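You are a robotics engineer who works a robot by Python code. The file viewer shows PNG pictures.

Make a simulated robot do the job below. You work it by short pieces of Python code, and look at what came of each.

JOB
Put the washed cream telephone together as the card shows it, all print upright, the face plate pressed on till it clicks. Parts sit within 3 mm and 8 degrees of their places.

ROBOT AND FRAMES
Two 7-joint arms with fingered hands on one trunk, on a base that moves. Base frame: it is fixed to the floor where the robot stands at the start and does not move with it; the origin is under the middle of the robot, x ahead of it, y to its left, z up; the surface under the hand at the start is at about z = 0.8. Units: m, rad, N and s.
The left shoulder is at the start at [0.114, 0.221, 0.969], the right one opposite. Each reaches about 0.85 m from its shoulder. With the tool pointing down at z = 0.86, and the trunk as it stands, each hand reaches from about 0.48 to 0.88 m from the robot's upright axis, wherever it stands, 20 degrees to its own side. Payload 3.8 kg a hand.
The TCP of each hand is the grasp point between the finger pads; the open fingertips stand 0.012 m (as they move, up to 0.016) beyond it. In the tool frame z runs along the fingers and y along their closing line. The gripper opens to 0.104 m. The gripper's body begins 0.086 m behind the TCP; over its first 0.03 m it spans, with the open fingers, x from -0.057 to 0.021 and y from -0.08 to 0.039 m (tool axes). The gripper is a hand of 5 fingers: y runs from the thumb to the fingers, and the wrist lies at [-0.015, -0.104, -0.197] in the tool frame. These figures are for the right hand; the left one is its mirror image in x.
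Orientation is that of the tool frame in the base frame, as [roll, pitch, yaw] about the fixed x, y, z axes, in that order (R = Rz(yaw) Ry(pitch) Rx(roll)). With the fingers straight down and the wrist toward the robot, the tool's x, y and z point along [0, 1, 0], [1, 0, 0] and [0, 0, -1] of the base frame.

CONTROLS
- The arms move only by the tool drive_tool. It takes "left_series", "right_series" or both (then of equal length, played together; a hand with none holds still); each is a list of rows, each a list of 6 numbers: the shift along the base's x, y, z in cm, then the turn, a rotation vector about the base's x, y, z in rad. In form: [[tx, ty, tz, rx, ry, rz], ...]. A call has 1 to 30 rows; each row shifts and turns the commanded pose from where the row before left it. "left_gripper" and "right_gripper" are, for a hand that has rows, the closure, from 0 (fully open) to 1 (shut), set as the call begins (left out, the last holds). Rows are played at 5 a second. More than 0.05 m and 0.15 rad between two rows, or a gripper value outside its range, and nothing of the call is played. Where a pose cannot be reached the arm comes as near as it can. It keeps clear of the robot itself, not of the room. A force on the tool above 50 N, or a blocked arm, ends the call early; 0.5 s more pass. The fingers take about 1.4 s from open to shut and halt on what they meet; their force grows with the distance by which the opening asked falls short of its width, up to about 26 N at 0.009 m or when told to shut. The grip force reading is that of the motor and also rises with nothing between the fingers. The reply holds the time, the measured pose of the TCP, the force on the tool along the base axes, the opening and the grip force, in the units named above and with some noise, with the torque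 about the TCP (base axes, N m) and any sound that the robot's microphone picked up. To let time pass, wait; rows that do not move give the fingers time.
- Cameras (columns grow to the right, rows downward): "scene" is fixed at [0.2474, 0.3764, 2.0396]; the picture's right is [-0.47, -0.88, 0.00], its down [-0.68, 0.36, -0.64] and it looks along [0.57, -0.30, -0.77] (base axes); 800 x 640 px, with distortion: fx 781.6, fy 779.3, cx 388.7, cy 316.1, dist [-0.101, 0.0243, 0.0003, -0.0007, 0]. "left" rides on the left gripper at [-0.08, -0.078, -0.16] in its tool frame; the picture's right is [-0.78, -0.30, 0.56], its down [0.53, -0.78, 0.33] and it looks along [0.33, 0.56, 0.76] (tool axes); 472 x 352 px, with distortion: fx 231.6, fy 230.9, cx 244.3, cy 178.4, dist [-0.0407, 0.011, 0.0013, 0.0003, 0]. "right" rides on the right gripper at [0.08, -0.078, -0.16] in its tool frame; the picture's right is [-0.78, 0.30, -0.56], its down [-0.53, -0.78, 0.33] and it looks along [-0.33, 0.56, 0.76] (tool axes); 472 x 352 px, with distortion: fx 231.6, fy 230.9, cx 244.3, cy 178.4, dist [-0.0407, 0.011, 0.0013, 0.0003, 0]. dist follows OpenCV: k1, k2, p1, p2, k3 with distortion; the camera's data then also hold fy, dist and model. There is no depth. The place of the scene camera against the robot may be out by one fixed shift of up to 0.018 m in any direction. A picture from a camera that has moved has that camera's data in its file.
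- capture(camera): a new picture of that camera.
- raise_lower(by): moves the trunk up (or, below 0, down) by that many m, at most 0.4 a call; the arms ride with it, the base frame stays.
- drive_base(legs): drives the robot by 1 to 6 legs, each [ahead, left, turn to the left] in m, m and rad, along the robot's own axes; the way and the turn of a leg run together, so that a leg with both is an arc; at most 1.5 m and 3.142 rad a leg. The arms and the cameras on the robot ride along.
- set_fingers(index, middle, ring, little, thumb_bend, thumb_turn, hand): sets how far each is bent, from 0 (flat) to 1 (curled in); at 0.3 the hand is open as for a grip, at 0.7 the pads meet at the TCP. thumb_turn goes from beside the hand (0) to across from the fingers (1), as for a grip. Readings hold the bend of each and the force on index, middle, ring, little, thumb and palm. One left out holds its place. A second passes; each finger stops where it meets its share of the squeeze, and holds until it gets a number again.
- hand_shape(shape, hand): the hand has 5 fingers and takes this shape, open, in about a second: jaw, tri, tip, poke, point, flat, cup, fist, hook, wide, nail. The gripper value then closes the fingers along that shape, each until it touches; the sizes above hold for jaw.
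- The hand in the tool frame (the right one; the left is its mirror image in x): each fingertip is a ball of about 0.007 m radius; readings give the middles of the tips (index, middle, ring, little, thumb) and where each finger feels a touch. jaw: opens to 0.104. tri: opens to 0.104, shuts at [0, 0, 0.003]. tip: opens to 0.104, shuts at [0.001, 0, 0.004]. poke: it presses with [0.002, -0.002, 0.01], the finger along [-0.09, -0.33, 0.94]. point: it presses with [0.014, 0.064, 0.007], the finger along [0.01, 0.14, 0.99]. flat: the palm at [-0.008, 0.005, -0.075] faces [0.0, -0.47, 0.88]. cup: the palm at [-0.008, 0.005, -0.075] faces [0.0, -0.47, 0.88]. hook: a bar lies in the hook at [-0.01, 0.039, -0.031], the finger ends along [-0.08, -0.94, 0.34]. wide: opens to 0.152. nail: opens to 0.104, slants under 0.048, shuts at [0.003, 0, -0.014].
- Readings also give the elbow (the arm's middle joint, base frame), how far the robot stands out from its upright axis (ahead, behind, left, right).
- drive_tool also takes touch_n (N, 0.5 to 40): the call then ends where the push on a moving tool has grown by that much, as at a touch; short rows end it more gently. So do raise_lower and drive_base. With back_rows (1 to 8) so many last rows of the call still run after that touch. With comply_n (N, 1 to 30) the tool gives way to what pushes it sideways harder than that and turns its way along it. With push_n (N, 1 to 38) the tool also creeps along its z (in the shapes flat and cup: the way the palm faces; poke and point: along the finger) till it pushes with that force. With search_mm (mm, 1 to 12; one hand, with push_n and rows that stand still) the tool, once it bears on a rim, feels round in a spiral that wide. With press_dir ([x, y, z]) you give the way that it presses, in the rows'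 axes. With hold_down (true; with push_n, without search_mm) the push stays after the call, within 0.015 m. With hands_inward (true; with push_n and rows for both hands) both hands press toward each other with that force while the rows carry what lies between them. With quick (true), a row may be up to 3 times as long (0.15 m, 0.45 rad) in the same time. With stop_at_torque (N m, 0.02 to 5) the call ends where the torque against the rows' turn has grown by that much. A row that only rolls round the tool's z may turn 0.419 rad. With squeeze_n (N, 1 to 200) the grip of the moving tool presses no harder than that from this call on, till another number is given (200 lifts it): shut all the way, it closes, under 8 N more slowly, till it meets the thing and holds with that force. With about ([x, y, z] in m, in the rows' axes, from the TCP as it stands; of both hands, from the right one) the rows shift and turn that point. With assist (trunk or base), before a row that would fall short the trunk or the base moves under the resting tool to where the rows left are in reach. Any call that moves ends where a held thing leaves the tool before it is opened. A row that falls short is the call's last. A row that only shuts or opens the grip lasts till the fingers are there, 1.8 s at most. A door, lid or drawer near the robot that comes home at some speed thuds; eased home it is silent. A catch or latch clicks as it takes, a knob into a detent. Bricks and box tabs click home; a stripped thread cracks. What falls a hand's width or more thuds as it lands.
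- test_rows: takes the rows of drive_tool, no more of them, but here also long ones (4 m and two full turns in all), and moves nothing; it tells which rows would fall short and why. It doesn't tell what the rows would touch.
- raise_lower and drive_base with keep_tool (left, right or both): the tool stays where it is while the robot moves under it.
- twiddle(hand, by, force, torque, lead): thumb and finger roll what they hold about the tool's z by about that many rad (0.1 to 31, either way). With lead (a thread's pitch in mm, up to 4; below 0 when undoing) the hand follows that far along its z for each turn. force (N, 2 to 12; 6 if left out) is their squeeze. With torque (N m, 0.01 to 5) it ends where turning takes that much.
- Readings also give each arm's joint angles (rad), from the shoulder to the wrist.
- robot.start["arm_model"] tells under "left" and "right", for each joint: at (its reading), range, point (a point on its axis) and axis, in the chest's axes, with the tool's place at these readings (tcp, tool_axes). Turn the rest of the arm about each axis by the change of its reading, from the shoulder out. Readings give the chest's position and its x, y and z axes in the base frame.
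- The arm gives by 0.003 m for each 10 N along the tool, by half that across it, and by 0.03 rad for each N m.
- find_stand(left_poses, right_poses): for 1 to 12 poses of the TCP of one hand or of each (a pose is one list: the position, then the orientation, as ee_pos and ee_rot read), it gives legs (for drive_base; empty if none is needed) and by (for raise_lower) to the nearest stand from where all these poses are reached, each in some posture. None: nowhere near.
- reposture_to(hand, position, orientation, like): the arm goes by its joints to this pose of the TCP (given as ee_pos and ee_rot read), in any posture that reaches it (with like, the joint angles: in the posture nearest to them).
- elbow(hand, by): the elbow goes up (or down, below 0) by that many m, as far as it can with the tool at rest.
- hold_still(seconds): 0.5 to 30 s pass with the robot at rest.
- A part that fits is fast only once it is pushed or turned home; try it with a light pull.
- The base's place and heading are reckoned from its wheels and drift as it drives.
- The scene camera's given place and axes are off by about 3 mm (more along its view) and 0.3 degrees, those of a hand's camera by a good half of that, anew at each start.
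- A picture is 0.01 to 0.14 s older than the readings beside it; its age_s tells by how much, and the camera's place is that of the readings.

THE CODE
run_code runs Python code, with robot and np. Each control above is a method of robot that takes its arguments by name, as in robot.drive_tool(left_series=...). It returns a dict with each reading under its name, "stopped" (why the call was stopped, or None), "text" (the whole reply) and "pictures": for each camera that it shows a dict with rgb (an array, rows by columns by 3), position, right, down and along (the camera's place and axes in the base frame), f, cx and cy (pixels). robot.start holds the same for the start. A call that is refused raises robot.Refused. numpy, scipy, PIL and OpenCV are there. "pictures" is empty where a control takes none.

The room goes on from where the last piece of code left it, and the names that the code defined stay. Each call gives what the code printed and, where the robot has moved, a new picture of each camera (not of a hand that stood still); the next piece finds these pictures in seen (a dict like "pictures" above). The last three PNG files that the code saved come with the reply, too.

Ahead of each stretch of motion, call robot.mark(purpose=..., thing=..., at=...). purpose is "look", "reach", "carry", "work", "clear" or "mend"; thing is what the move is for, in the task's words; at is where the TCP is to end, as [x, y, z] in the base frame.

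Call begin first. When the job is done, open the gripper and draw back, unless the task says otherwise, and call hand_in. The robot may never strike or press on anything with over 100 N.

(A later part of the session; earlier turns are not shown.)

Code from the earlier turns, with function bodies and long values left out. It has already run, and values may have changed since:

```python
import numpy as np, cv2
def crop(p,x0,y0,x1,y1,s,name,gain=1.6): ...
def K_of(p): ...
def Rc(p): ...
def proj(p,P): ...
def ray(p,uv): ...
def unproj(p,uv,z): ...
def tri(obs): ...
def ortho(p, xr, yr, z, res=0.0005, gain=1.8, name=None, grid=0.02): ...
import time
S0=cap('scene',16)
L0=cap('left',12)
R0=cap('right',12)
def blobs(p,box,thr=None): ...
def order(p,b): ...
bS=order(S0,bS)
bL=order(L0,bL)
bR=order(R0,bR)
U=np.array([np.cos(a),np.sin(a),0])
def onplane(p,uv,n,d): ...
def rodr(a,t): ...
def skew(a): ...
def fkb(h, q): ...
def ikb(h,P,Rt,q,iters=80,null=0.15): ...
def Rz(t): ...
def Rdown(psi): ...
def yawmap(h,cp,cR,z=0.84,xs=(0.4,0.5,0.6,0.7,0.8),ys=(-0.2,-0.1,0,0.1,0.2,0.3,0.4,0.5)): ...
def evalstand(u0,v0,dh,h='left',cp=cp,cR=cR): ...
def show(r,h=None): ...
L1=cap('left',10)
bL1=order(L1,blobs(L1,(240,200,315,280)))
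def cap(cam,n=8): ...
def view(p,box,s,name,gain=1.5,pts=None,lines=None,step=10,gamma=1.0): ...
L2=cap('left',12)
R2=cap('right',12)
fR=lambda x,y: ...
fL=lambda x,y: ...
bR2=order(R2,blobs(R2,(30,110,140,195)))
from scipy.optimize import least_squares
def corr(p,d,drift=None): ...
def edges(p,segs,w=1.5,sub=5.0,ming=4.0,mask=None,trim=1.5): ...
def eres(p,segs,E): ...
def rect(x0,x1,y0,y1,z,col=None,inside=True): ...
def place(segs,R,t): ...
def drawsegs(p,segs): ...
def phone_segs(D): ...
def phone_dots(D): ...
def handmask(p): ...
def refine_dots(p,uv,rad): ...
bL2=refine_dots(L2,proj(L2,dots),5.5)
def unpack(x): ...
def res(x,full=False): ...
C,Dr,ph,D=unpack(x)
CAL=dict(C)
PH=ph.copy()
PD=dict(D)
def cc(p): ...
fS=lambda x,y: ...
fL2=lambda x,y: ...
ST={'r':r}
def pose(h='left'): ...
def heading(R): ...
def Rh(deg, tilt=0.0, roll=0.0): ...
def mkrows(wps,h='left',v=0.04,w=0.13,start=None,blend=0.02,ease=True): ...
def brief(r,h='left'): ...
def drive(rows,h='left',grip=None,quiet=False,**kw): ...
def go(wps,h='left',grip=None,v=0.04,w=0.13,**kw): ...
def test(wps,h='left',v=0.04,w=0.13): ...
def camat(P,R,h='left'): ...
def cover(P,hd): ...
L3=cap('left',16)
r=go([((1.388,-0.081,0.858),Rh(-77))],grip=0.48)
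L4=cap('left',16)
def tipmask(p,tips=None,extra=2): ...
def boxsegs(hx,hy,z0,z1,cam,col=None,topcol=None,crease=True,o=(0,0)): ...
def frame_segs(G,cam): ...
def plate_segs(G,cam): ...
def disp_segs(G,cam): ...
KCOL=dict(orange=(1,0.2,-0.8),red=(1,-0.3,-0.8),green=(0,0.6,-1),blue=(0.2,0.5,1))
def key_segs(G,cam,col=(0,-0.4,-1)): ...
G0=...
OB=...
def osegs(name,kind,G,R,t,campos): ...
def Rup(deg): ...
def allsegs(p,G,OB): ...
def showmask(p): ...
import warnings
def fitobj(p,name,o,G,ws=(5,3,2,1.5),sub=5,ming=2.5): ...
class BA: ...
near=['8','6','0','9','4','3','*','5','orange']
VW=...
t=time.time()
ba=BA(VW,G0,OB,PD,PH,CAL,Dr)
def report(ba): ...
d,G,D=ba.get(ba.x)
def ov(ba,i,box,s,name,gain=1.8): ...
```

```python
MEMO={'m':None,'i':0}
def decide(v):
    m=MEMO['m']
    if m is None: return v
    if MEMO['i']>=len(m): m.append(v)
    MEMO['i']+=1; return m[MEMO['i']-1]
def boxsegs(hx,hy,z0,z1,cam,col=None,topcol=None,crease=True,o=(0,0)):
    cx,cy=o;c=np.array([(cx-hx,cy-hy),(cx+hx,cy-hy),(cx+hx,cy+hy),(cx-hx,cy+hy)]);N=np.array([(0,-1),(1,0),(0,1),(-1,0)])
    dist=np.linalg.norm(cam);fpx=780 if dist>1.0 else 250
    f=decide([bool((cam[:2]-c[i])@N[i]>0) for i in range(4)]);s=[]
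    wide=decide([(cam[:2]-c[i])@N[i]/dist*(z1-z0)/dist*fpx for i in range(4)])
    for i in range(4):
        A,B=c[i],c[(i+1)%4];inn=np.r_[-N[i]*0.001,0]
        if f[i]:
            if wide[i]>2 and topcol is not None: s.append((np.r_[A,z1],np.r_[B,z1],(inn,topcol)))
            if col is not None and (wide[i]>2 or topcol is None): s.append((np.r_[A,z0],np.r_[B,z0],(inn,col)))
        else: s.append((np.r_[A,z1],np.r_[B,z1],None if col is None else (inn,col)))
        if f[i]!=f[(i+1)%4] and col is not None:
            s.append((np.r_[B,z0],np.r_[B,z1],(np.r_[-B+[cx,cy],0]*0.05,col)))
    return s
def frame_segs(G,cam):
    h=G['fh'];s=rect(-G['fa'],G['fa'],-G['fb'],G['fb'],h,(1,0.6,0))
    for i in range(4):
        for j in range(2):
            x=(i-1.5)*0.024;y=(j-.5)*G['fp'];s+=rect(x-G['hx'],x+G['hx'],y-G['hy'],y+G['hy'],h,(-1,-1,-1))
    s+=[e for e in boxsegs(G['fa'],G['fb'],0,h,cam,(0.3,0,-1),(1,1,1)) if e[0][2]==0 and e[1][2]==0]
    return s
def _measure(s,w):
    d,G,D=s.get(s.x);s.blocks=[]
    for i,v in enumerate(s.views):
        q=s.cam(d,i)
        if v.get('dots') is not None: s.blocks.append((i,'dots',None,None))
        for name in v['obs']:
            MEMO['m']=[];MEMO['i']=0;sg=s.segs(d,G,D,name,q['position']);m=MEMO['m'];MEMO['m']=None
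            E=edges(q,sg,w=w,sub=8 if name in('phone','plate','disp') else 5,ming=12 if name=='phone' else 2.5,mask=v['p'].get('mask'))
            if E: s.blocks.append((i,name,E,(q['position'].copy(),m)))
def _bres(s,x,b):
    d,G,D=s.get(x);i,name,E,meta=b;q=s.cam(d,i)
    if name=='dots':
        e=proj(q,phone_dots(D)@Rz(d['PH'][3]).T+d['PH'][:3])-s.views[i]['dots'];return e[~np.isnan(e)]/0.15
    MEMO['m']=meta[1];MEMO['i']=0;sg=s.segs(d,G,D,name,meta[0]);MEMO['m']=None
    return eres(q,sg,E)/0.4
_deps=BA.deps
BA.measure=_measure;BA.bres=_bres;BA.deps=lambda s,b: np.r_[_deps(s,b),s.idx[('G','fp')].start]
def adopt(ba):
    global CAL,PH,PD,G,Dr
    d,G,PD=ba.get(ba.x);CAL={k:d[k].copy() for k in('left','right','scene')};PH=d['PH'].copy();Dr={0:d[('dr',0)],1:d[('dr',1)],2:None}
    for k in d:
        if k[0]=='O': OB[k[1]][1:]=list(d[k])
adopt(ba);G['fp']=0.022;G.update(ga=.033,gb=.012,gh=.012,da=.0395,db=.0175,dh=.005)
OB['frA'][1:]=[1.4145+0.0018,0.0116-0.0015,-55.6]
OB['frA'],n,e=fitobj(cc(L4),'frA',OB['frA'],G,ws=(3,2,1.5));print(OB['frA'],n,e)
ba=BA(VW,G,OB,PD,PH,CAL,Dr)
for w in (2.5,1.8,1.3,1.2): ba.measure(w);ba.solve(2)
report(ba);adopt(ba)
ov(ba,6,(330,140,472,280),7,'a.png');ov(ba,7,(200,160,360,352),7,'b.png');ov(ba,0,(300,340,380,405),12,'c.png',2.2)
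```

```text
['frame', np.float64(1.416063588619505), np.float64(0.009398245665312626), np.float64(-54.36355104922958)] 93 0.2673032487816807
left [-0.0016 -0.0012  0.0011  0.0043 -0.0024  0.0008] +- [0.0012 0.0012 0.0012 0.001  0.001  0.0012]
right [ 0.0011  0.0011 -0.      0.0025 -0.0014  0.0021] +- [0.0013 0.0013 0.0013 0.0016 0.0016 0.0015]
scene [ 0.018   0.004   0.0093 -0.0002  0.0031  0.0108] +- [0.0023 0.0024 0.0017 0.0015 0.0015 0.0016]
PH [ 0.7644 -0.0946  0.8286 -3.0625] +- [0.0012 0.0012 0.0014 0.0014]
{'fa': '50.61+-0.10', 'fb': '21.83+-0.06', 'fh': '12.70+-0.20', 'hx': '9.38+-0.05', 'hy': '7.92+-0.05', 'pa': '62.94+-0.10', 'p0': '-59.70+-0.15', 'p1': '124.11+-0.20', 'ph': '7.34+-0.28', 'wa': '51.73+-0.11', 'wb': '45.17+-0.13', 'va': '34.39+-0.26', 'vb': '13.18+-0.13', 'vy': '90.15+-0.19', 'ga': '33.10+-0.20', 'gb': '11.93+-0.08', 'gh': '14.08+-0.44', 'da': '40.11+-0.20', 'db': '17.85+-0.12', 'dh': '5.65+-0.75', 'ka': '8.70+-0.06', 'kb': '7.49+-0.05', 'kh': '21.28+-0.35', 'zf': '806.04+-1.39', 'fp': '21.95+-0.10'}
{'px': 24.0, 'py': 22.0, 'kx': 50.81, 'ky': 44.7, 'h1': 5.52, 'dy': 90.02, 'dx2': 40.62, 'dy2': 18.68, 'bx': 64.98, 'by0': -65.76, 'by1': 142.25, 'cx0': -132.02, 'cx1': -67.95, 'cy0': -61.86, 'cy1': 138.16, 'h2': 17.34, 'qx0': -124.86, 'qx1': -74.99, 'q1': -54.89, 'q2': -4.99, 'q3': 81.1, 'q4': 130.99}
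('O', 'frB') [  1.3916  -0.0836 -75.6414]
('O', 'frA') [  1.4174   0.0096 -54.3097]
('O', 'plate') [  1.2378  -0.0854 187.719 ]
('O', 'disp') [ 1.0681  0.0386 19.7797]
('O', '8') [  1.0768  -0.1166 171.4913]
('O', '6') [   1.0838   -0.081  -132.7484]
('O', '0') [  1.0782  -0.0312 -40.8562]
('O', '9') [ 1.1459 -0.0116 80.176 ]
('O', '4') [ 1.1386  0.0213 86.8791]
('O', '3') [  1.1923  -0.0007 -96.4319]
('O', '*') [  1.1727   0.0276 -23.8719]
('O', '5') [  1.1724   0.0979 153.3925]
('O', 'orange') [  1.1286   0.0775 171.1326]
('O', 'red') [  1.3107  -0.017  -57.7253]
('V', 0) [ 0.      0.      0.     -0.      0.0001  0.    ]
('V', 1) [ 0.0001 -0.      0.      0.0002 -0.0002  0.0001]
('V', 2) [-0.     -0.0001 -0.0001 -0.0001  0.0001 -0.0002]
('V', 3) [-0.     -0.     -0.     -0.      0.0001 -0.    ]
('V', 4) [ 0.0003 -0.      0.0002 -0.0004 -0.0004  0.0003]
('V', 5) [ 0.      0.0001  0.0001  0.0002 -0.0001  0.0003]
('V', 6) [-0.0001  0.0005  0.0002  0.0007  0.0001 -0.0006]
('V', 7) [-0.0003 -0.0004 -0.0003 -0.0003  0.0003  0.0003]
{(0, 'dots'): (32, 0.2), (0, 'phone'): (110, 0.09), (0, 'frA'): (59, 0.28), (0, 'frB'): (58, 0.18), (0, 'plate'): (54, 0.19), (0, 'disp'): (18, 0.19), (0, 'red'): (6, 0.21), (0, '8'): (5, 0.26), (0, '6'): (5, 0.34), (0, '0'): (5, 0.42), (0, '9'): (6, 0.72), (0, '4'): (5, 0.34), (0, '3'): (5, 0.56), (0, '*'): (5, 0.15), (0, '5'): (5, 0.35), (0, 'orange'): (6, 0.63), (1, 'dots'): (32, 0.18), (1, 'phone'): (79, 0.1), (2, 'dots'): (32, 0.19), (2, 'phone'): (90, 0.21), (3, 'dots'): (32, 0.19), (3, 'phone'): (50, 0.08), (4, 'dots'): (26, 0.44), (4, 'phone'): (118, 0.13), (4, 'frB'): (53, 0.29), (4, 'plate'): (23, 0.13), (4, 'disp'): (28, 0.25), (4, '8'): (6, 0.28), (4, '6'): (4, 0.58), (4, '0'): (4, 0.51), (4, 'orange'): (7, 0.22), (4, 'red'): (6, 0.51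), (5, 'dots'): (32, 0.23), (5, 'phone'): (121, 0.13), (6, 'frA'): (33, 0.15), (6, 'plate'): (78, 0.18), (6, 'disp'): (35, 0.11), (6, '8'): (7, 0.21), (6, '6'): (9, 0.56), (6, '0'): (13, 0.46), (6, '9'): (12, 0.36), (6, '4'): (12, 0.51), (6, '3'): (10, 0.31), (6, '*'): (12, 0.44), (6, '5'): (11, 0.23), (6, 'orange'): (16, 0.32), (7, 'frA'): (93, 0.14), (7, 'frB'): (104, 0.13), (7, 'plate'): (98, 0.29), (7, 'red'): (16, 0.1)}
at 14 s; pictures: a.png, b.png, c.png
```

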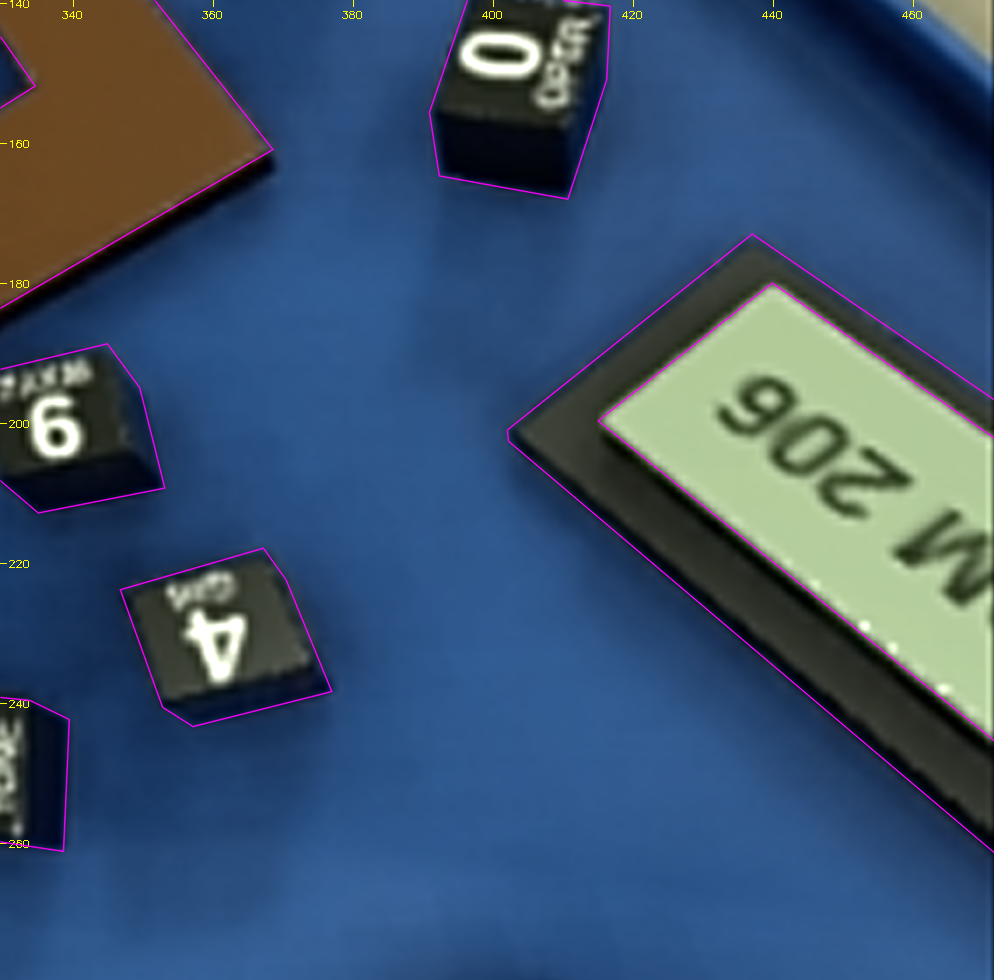

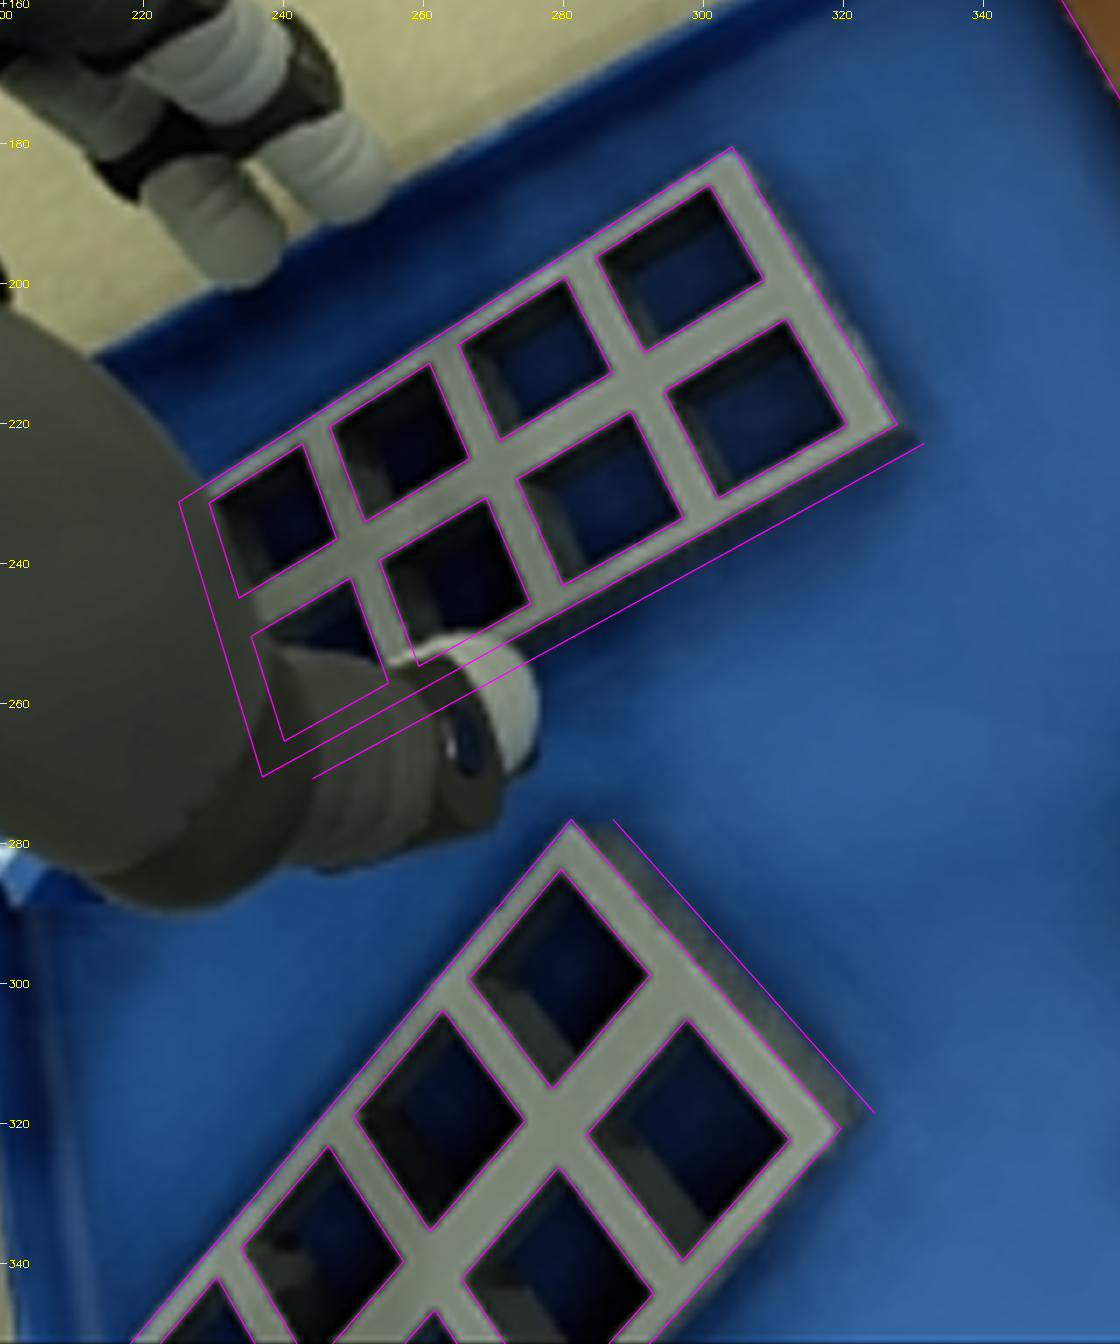

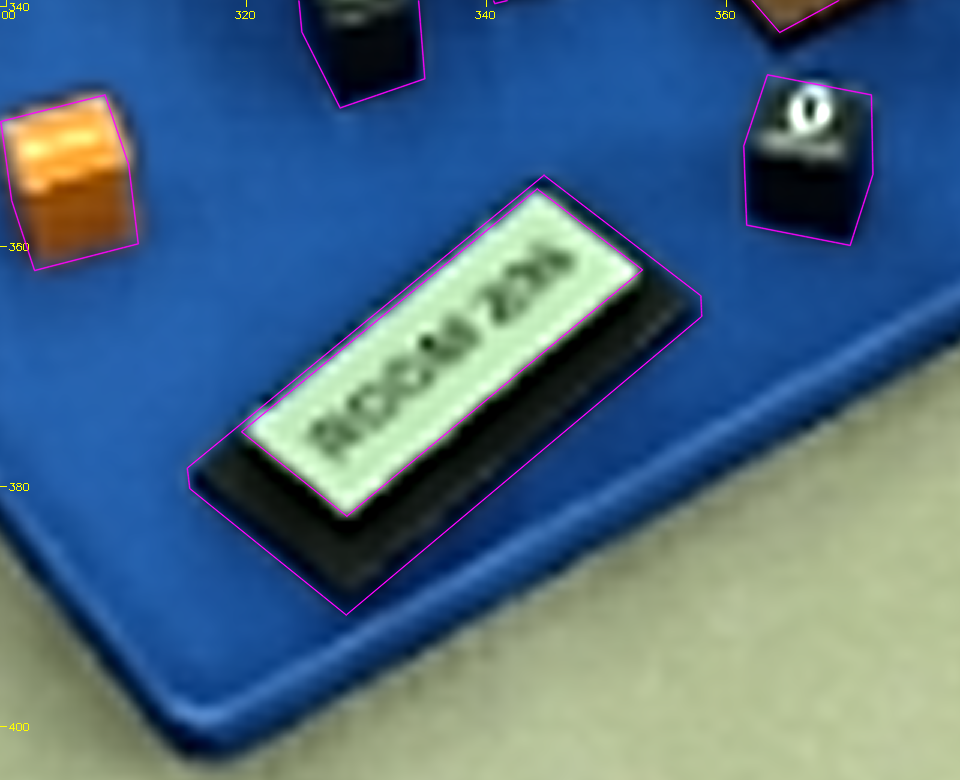

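```python
o=OB['frB']
r=go([((o[1],o[2],0.835),Rh(o[3])),((o[1],o[2],0.8205),None)],v=0.015)
r=drive([[0]*6],grip=1.0,squeeze_n=8); print(r['left_fingertips']); print([l for l in r['text'].split('\n') if 'touch' in l or 'grip' in l])
def snap(n=12,cam='left'):
    p=cap(cam,n);p['set']=2
    if cam=='left': p['tips']=ST['r']['left_fingertips'];p['mask']=tipmask(p)
    p['tool']=pose(cam if cam!='scene' else 'left');return p
L5=snap()
o2,n,e=fitobj(cc(L5),'frB',OB['frB'],G,ws=(2.5,2,1.5));print(o2,n,e)
q=cc(L5);view(L5,(190,140,360,310),7,'a.png',1.8,lines=drawsegs(q,allsegs(q,G,{'frB':o2})),pts=proj(q,np.array(L5['tips'])@L5['tool'][1].T+L5['tool'][0]))
```

```text
t 15.9 stop None P [ 1.3923 -0.0824  0.8206] hd -75.6 zaxis [0.003 0.   ] F [-0.2, 0.2, 0.6] w 0.0534 ff [0.1, 0.1, 0.0, 0.0, 0.0, 0.1] elb [1.3772, 0.3481, 0.979] q [1.677, 1.63, -1.178, 1.627, 1.367, -1.087, 0.375] {"left joints allow a turn about the tool's z of": [1.571, -2.443]}
t 17.0 stop None P [ 1.3923 -0.0823  0.8208] hd -75.6 zaxis [0.003 0.002] F [-0.5, -0.1, 0.4] w 0.0385 ff [2.9, 2.5, 0.0, 0.0, 5.6, 0.0] elb [1.3772, 0.3481, 0.979] q [1.677, 1.63, -1.176, 1.627, 1.367, -1.089, 0.375] {'left_mean force': [0.02, 0.05, -0.08], 'left_touch': [[-0.0092, 0.0214, 0.0053], [0.009, 0.0215, 0.0052], None, None, [0.0002, -0.0234, 0.0054]], 'right_mean force': [0.1, 0.2, -0.09], "left joints allow a turn about the tool's z of": [1.571, -2.443]}
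[[-0.0089, 0.0259, 0.0034], [0.0084, 0.0259, 0.004], [0.025, -0.0073, -0.0569], [0.037, -0.0086, -0.0624], [0.0, -0.0271, 0.0032]]
['left_gripper_width: 0.0385', 'left_grip_force: 8.8', 'left_touch: [[-0.0092, 0.0214, 0.0053], [0.009, 0.0215, 0.0052], -, -, [0.0002, -0.0234, 0.0054]]', 'right_gripper_width: 0.1035', 'right_grip_force: 0.1']
['frame', np.float64(1.3915622548133801), np.float64(-0.0829466194604071), np.float64(-76.53167062706272)] 97 0.3104715990249151
at 17 s; pictures: scene, left, a.png
```

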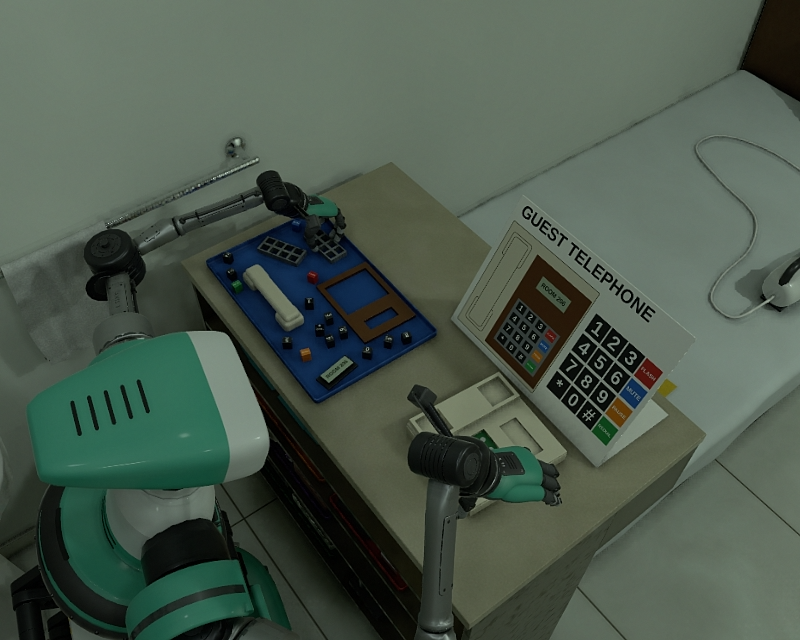

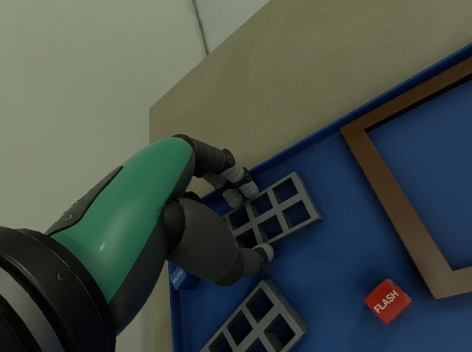

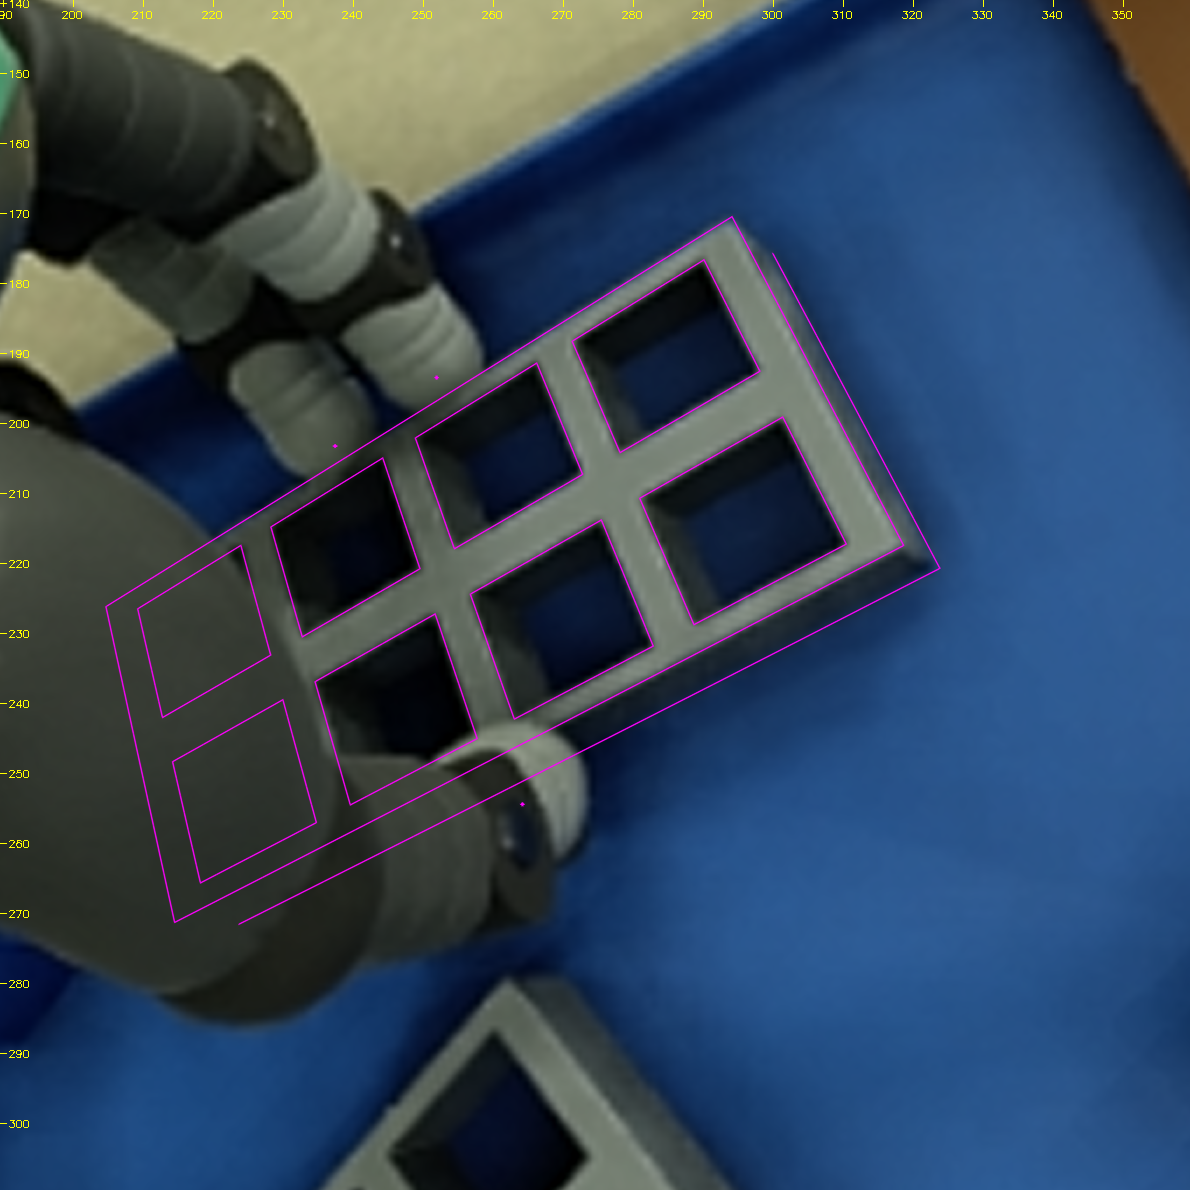

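```python
def PW(X,Y,Z=0.):  # phone mm -> world
    return Rz(PH[3])@(np.array([X,Y,Z])/1000)+PH[:3]
def WP(P): return 1000*Rz(PH[3]).T@(np.array(P)-PH[:3])
HUP=np.degrees(PH[3])+90
P,R=pose(); Ro=Rup(o2[3]); to=np.array([o2[1],o2[2],G['zf']])
HELD=(R.T@(to-P),R.T@Ro); print(HELD)
def tcp_for(Pobj,Robj,held=None):
    held=held or HELD; R=Robj@held[1].T; return np.array(Pobj)-R@held[0],R
Pt,Rt=tcp_for(PW(0,22,16),Rup(HUP)); print(Pt,np.degrees(heading(Rt)))
wps=[(P+[0,0,0.02],None),(P+[-0.03,0,0.06],None),(Pt+[0.06,0,0.028],Rt),(Pt+[0.012,0,0.015],Rt),(Pt,Rt)]
robot.mark(purpose='carry',thing='first key frame',at=[float(v) for v in tcp_for(PW(0,22,2),Rup(HUP))[0]])
t=test(wps)
if 'every row' in t['text']:
    r=go(wps);print(r['left_fingertips'],r.get('left_touch'),r['chest position'])
    L6=snap();R6=snap(8,'right')
    q=cc(L6);P,R=pose()
    view(L6,(170,100,400,352),5,'a.png',1.3,lines=drawsegs(q,place(phone_segs(PD),Rz(PH[3]),PH[:3])+osegs('f','frame',G,R@HELD[1],P+R@HELD[0],q['position'])),pts=proj(q,phone_dots(PD)@Rz(PH[3]).T+PH[:3]))
```

```text
(array([-0.0009,  0.0005,  0.0148]), array([[-0.9999, -0.0159,  0.003 ],
       [-0.0159,  0.9999, -0.0016],
       [-0.003 , -0.0016, -1.    ]]))
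[ 0.767  -0.116   0.8594] -84.55653758766239
every row is in reach
left fingertips at the last pose, as now bent (base frame): [[0.76, -0.142, 0.858], [0.778, -0.141, 0.858], [0.791, -0.106, 0.919], [0.801, -0.104, 0.925], [0.764, -0.088, 0.859]]
t 18.1 stop stopped in row 4 (left hand): the held thing left the tool; the commanded pose is now the measured one P [ 1.3775 -0.0823  0.8612] hd -75.6 zaxis [ 0.001 -0.   ] F [0.6, 0.1, 0.2] w 0.0188 ff [0.0, 0.0, 0.0, 0.1, 0.0, 0.0] elb [1.3741, 0.3407, 0.978] q [1.703, 1.6, -1.08, 1.642, 1.354, -1.216, 0.393] {"left joints allow a turn about the tool's z of": [1.571, -1.396], 'stopped in row 4 (left hand)': 'the held thing left the tool; the commanded pose is now the measured one'}
[[-0.0092, 0.0152, 0.0042], [0.0092, 0.0157, 0.0039], [0.0249, -0.0066, -0.0558], [0.0363, -0.008, -0.0621], [0.0008, -0.0166, 0.0035]] None [0.8698, 0.4421, 0.9835]
at 19 s; pictures: scene, left, a.png
```

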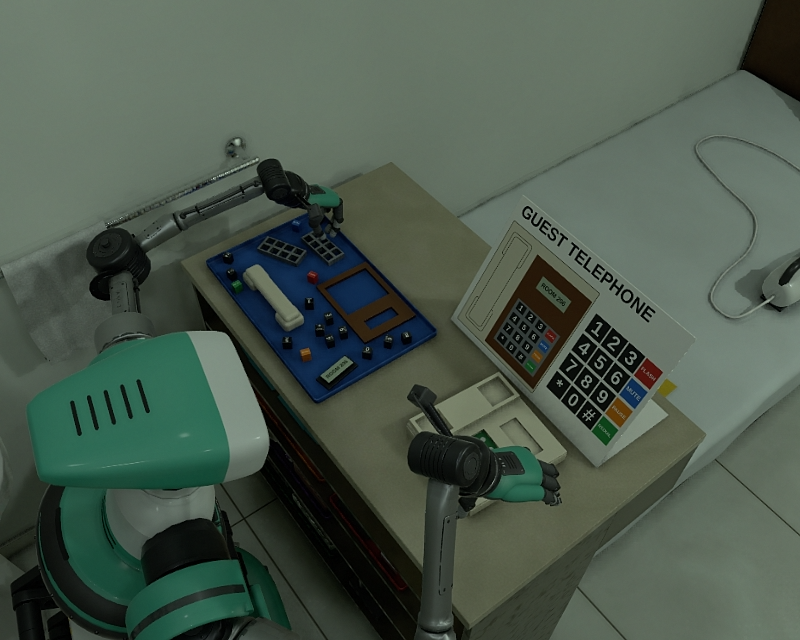

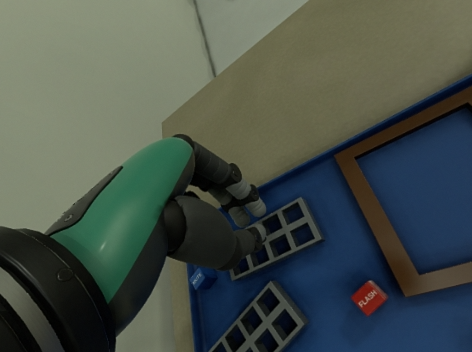

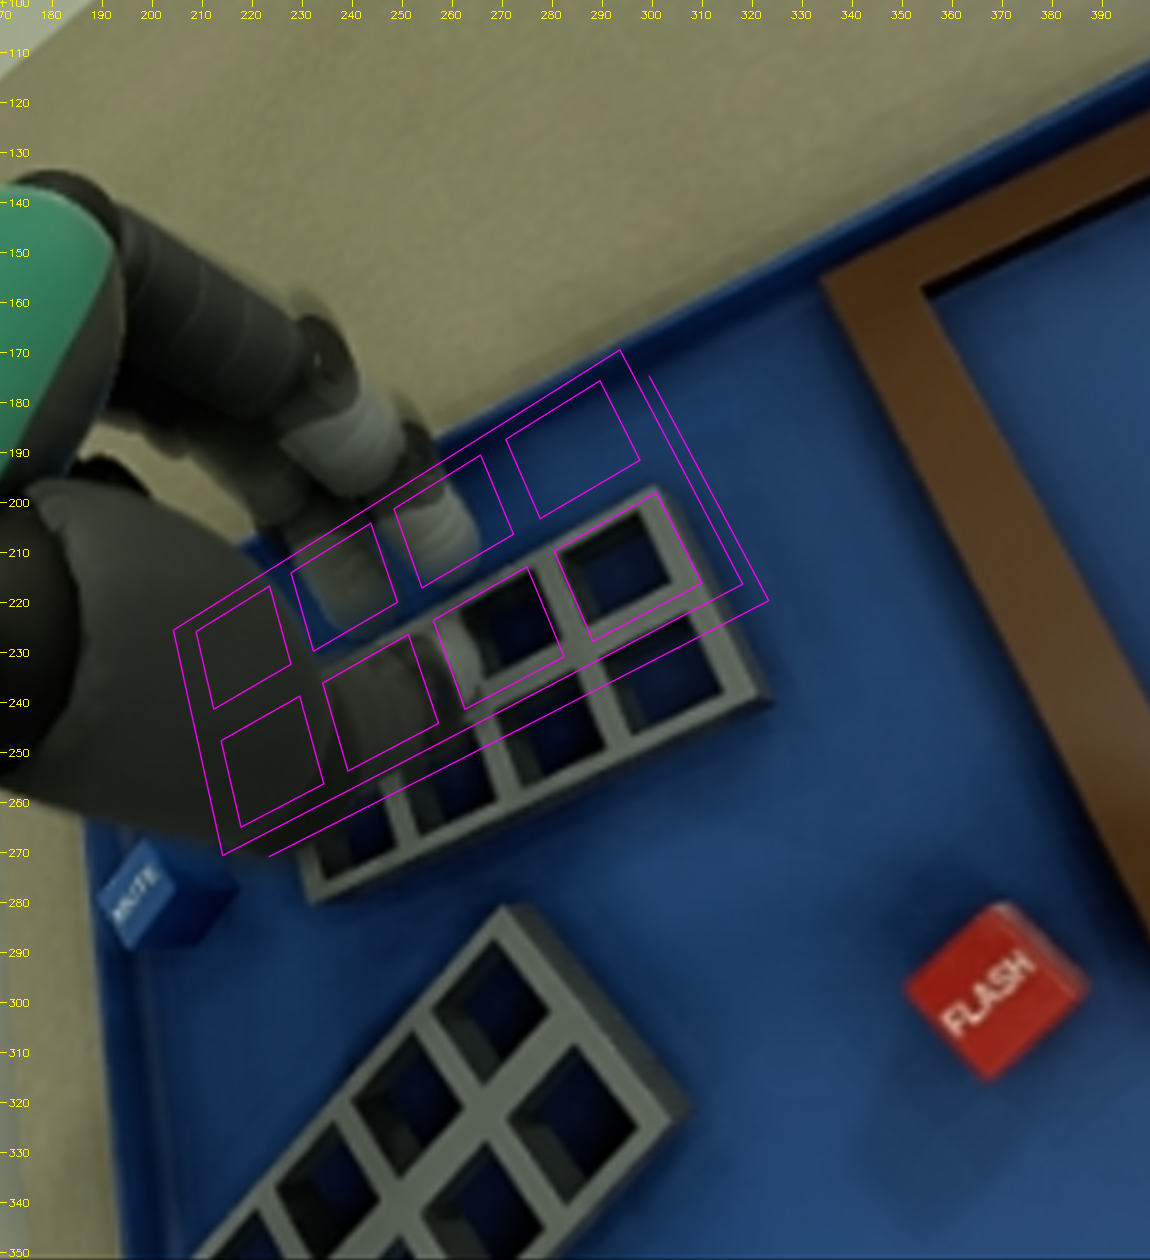

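```python
r=robot.hold_still(seconds=0.5);ST['r']=r;brief(r);print(r['left_fingertips'])
L6=snap();q=cc(L6)
c=unproj(q,[[300.5,197],[320.5,238],[232,279.5]],G['zf']+G['fh']);print(c)
cen=(c[0]+c[2])/2;hd=np.degrees(np.arctan2(*(c[2]-c[1])[[1,0]]))-90
o2,n,e=fitobj(q,'frB',['frame',cen[0],cen[1],hd],G,ws=(2.5,2,1.5));print(o2,n,e)
for k in ('frA','red'): print(OB[k],fitobj(q,k,OB[k],G,ws=(2.5,2,1.5)))
view(L6,(170,140,400,352),5,'a.png',1.8,lines=drawsegs(q,allsegs(q,G,{'frB':o2,'frA':OB['frA'],'red':OB['red']})),pts=proj(q,np.array(L6['tips'])@L6['tool'][1].T+L6['tool'][0]))
view(L6,(220,180,290,260),14,'b.png',2.2,pts=proj(q,np.array(L6['tips'])@L6['tool'][1].T+L6['tool'][0]))
```

```text
t 19.2 stop None P [ 1.3769 -0.0818  0.8635] hd -75.6 zaxis [0.003 0.002] F [0.1, -0.7, 0.7] w 0.0 ff [0.1, 0.0, 0.0, 0.1, 0.0, 0.1] elb [1.3741, 0.3407, 0.978] q [1.702, 1.6, -1.082, 1.642, 1.354, -1.215, 0.393] {'left_mean force': [-0.46, 0.15, 0.21], 'right_mean force': [-0.04, -0.35, 0.01]}
[[-0.0095, 0.0033, 0.0038], [0.0086, 0.003, 0.0045], [0.0249, -0.0066, -0.0558], [0.0363, -0.008, -0.0621], [0.0005, -0.0071, 0.003]]
[[ 1.3449 -0.1069  0.8187]
 [ 1.3355 -0.0656  0.8187]
 [ 1.4325 -0.0435  0.8187]]
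['frame', np.float64(1.389006784244285), np.float64(-0.07503294390379765), np.float64(-77.00709269561541)] 92 0.3893711956959478
['frame', np.float64(1.4173991256725282), np.float64(0.009551766016960794), np.float64(-54.30966505096491)] (['frame', np.float64(1.4179753913952249), np.float64(0.009097030459388908), np.float64(-54.348737434762754)], 95, np.float64(0.2797388665955844))
['key', np.float64(1.3106916584560304), np.float64(-0.016955587219813273), np.float64(-57.72531690790338)] (['key', np.float64(1.3108973042718695), np.float64(-0.017451864859621843), np.float64(-57.73708148471281)], 16, np.float64(0.2767592095673195))
at 19 s; pictures: scene, left, a.png, b.png
```

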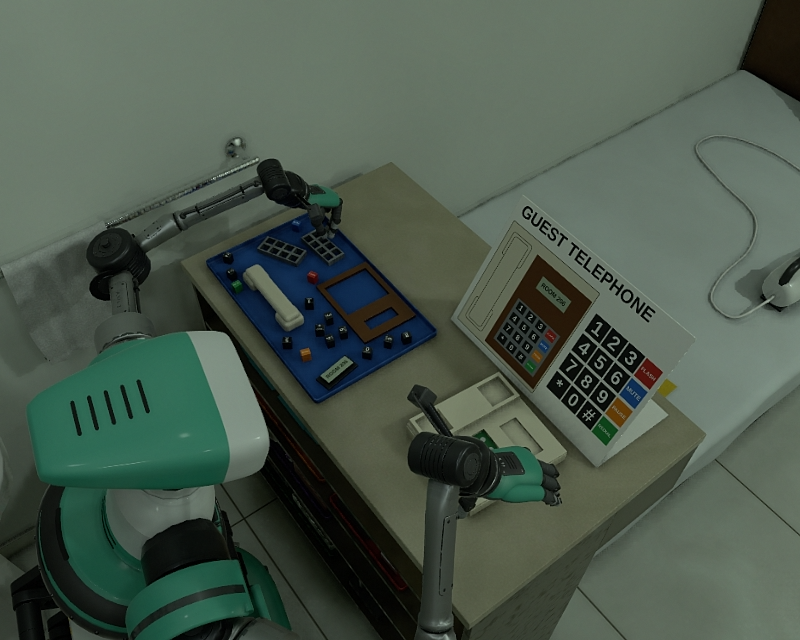

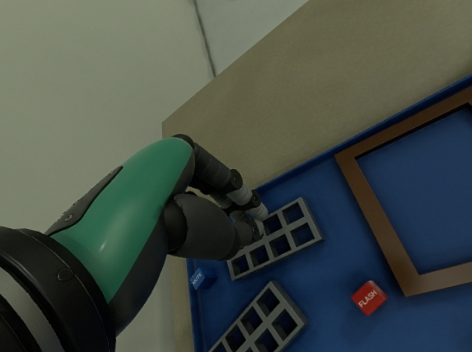

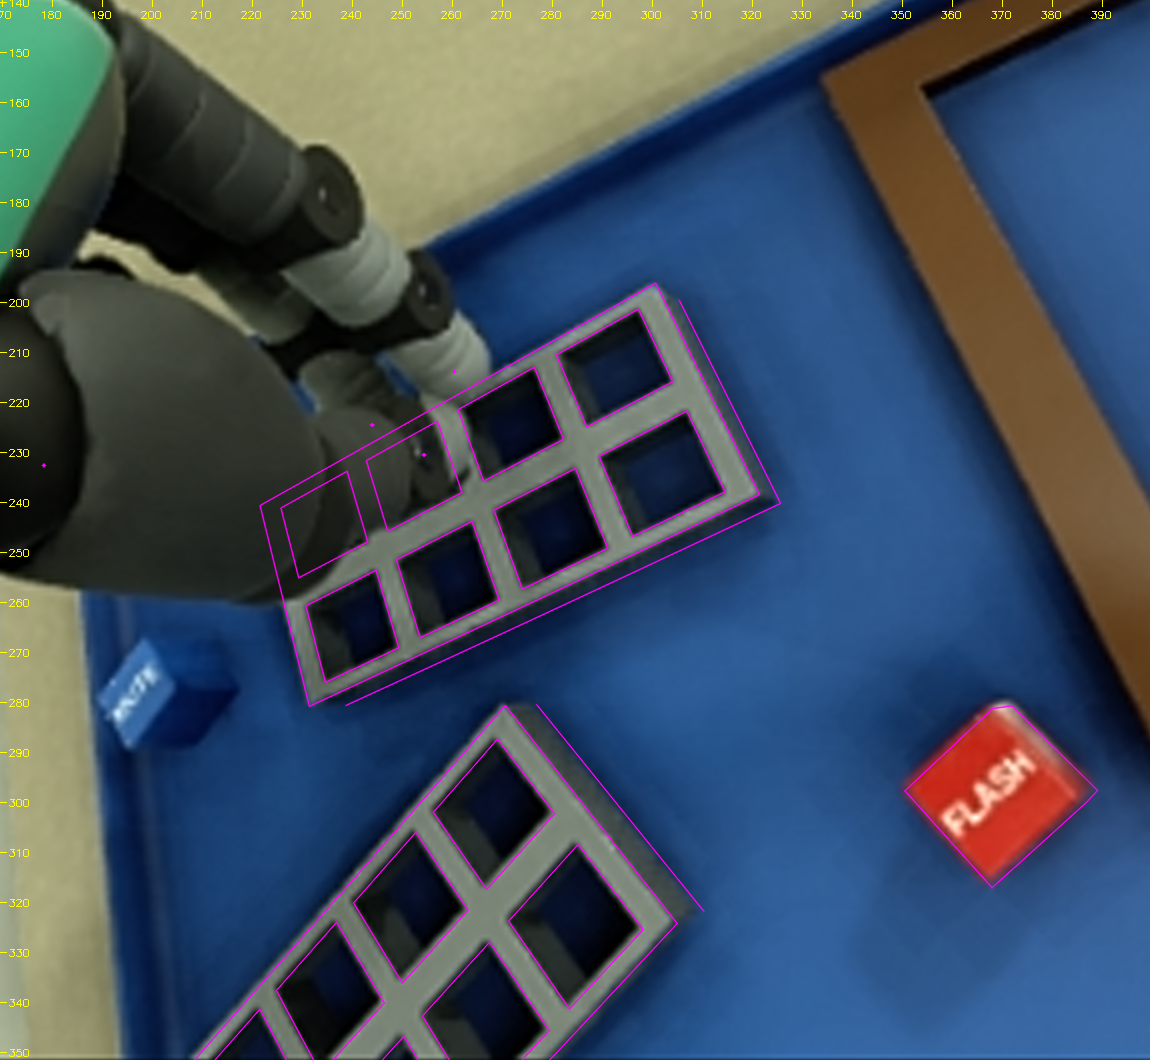

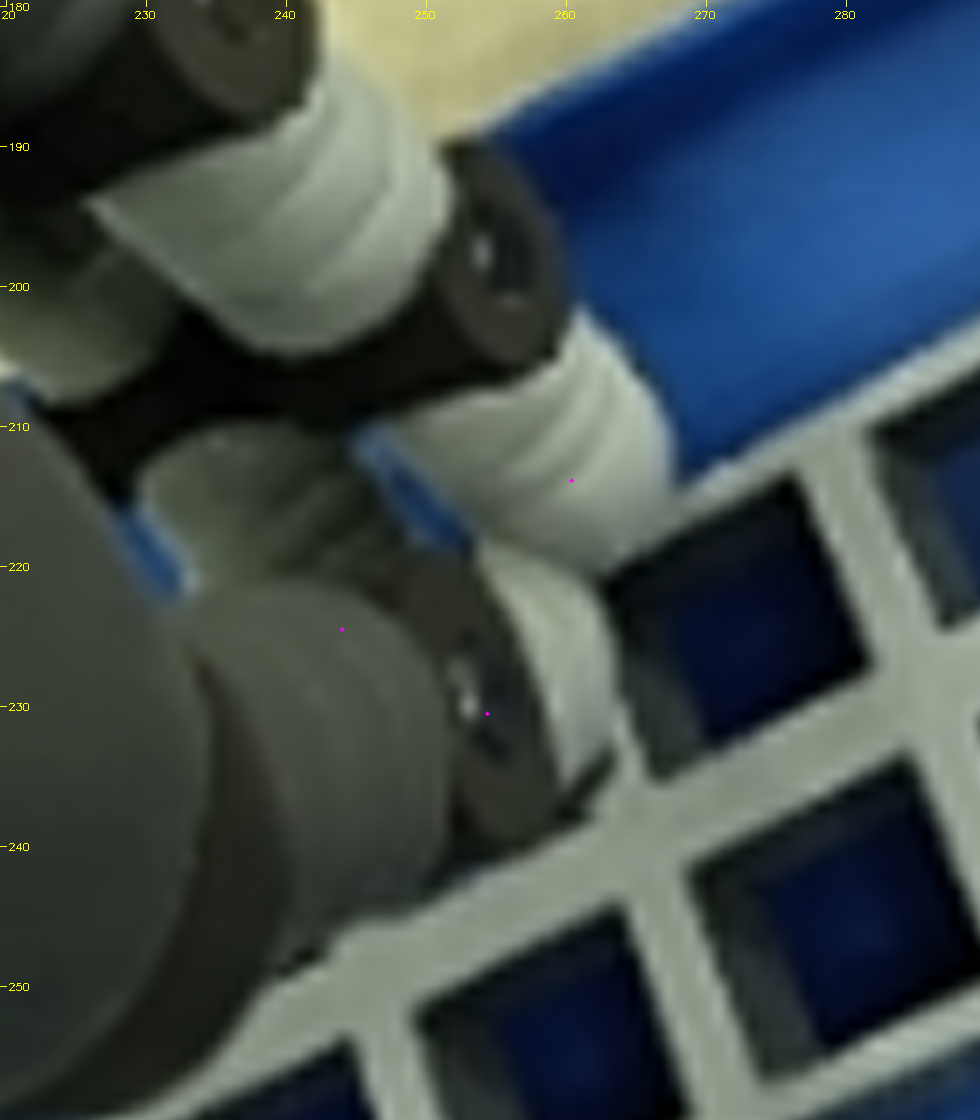

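```python
OB['frB']=o2;OB['frA'][1:3]=[1.4178,0.0092]
o=OB['frA']
robot.mark(purpose='mend',thing='first key frame',at=[o[1],o[2],0.816])
r=go([((o[1]-0.005,o[2]-0.01,0.858),Rh(o[3]-2)),((o[1],o[2],0.845),Rh(o[3]))],grip=0.48,v=0.025,w=0.1)
L7=snap();q=cc(L7)
o,n,e=fitobj(q,'frA',OB['frA'],G,ws=(2.5,2,1.5));print(o,n,e)
view(L7,(100,100,472,352),3.5,'a.png',1.8,lines=drawsegs(q,allsegs(q,G,{'frB':OB['frB'],'frA':o})))
```

```text
t 21.1 stop None P [1.4171 0.0077 0.8442] hd -54.4 zaxis [ 0.001 -0.008] F [0.3, -1.0, -0.6] w 0.0537 ff [0.0, 0.0, 0.1, 0.0, 0.0, 0.0] elb [1.3754, 0.4297, 1.0012] q [1.696, 1.915, -1.18, 1.922, 1.255, -1.204, 0.794] {"left joints allow a turn about the tool's z of": [2.269, -1.047]}
['frame', np.float64(1.417777992101084), np.float64(0.01026673983169538), np.float64(-54.33450651838015)] 105 0.15678983597738277
at 21 s; pictures: scene, left, a.png
```

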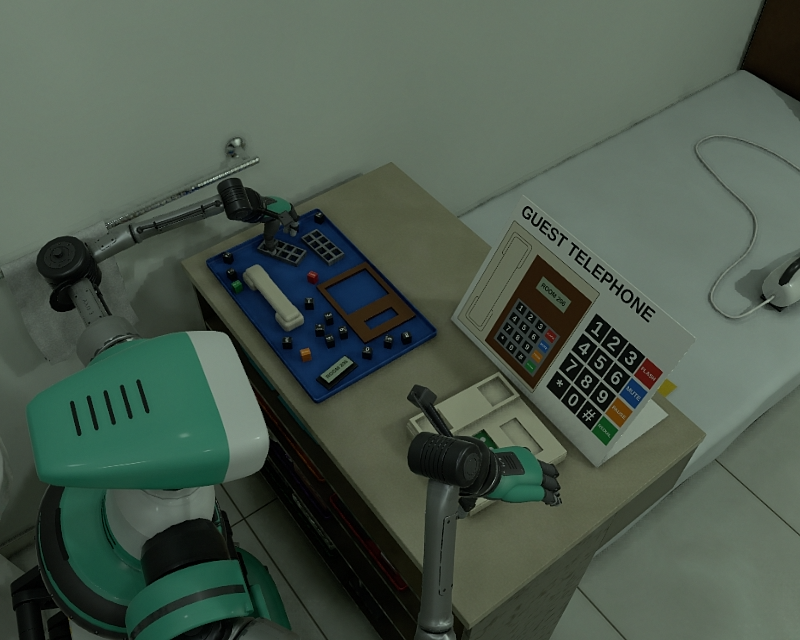

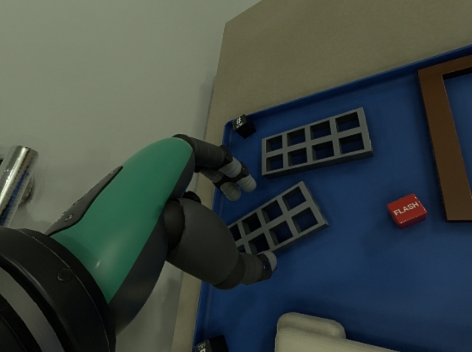

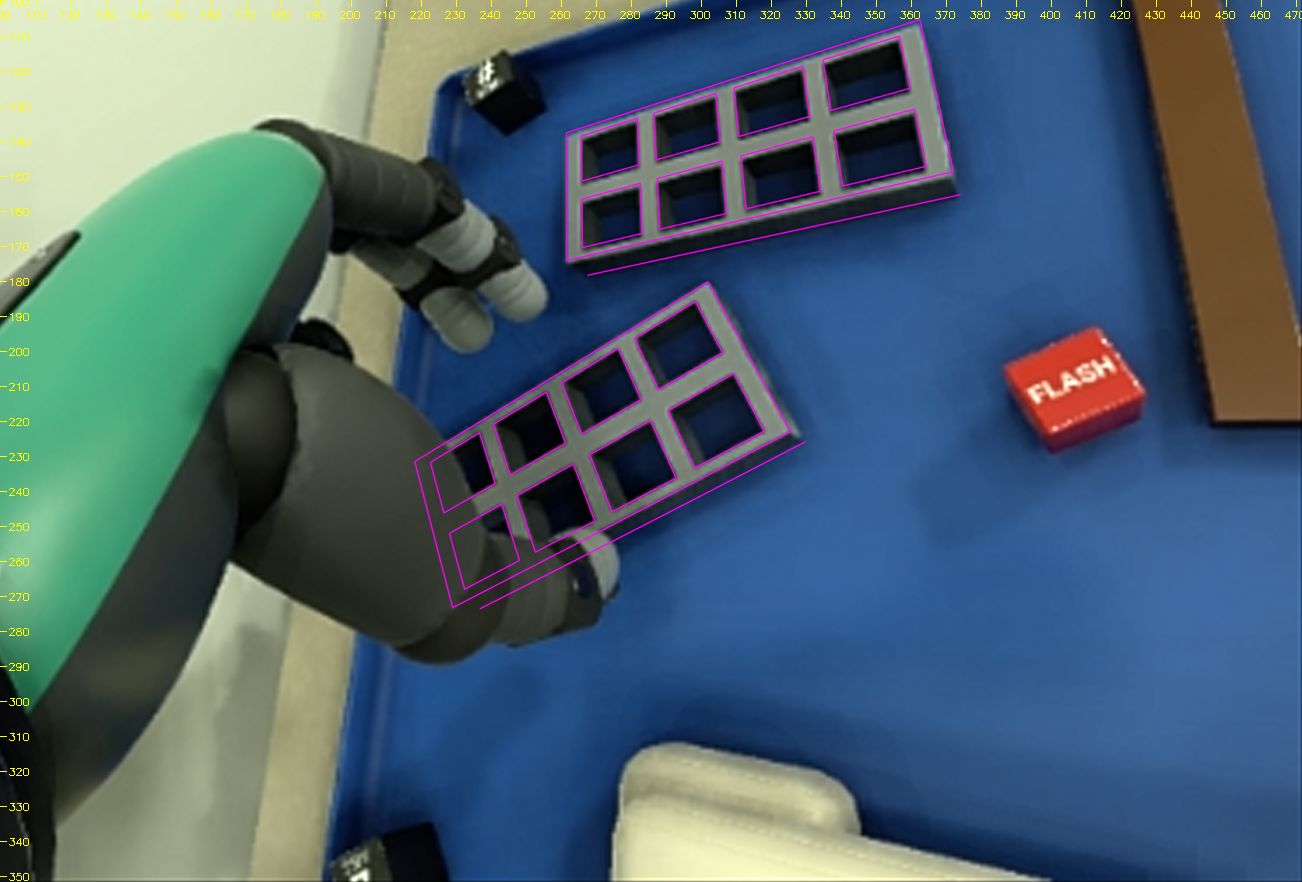

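```python
OB['frA']=['frame',1.4178,0.0098,-54.33];o=OB['frA']
r=go([((o[1],o[2],0.8205),Rh(o[3]))],v=0.015)
r=drive([[0,0,-0.08,0,0,0]]*14,touch_n=2.0);print(r['left_fingertips'],r.get('left_touch'))
```

```text
t 22.0 stop None P [1.4185 0.0106 0.8186] hd -54.4 zaxis [0.004 0.002] F [0.3, 0.2, 0.6] w 0.0537 ff [0.0, 0.1, 0.1, 0.1, 0.0, 0.0] elb [1.3731, 0.4346, 0.9988] q [1.663, 1.93, -1.232, 1.937, 1.227, -1.136, 0.822] {"left joints allow a turn about the tool's z of": [2.269, -1.222]}
t 24.0 stop stopped in row 7 (left hand): the force on the tool changed by as much as was asked; the commanded pose now lies on the row's line, as far along as the tool got P [1.4193 0.0108 0.8161] hd -54.4 zaxis [0.004 0.002] F [0.3, 0.2, 1.4] w 0.0539 ff [0.5, 0.0, 0.1, 0.0, 0.4, 0.0] elb [1.3732, 0.4332, 0.9999] q [1.66, 1.932, -1.236, 1.936, 1.225, -1.127, 0.824] {'left_touch': [[-0.012, 0.0355, 0.0117], None, None, None, [-0.0041, -0.0395, 0.0118]], "left joints allow a turn about the tool's z of": [2.269, -1.222], 'stopped in row 7 (left hand)': "the force on the tool changed by as much as was asked; the commanded pose now lies on the row's line, as far along as the tool got"}
[[-0.0083, 0.0344, 0.0043], [0.0088, 0.0343, 0.0043], [0.0247, -0.0069, -0.0548], [0.0363, -0.008, -0.0621], [-0.0001, -0.0349, 0.0032]] [[-0.012, 0.0355, 0.0117], None, None, None, [-0.0041, -0.0395, 0.0118]]
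at 24 s; pictures: scene, left
```

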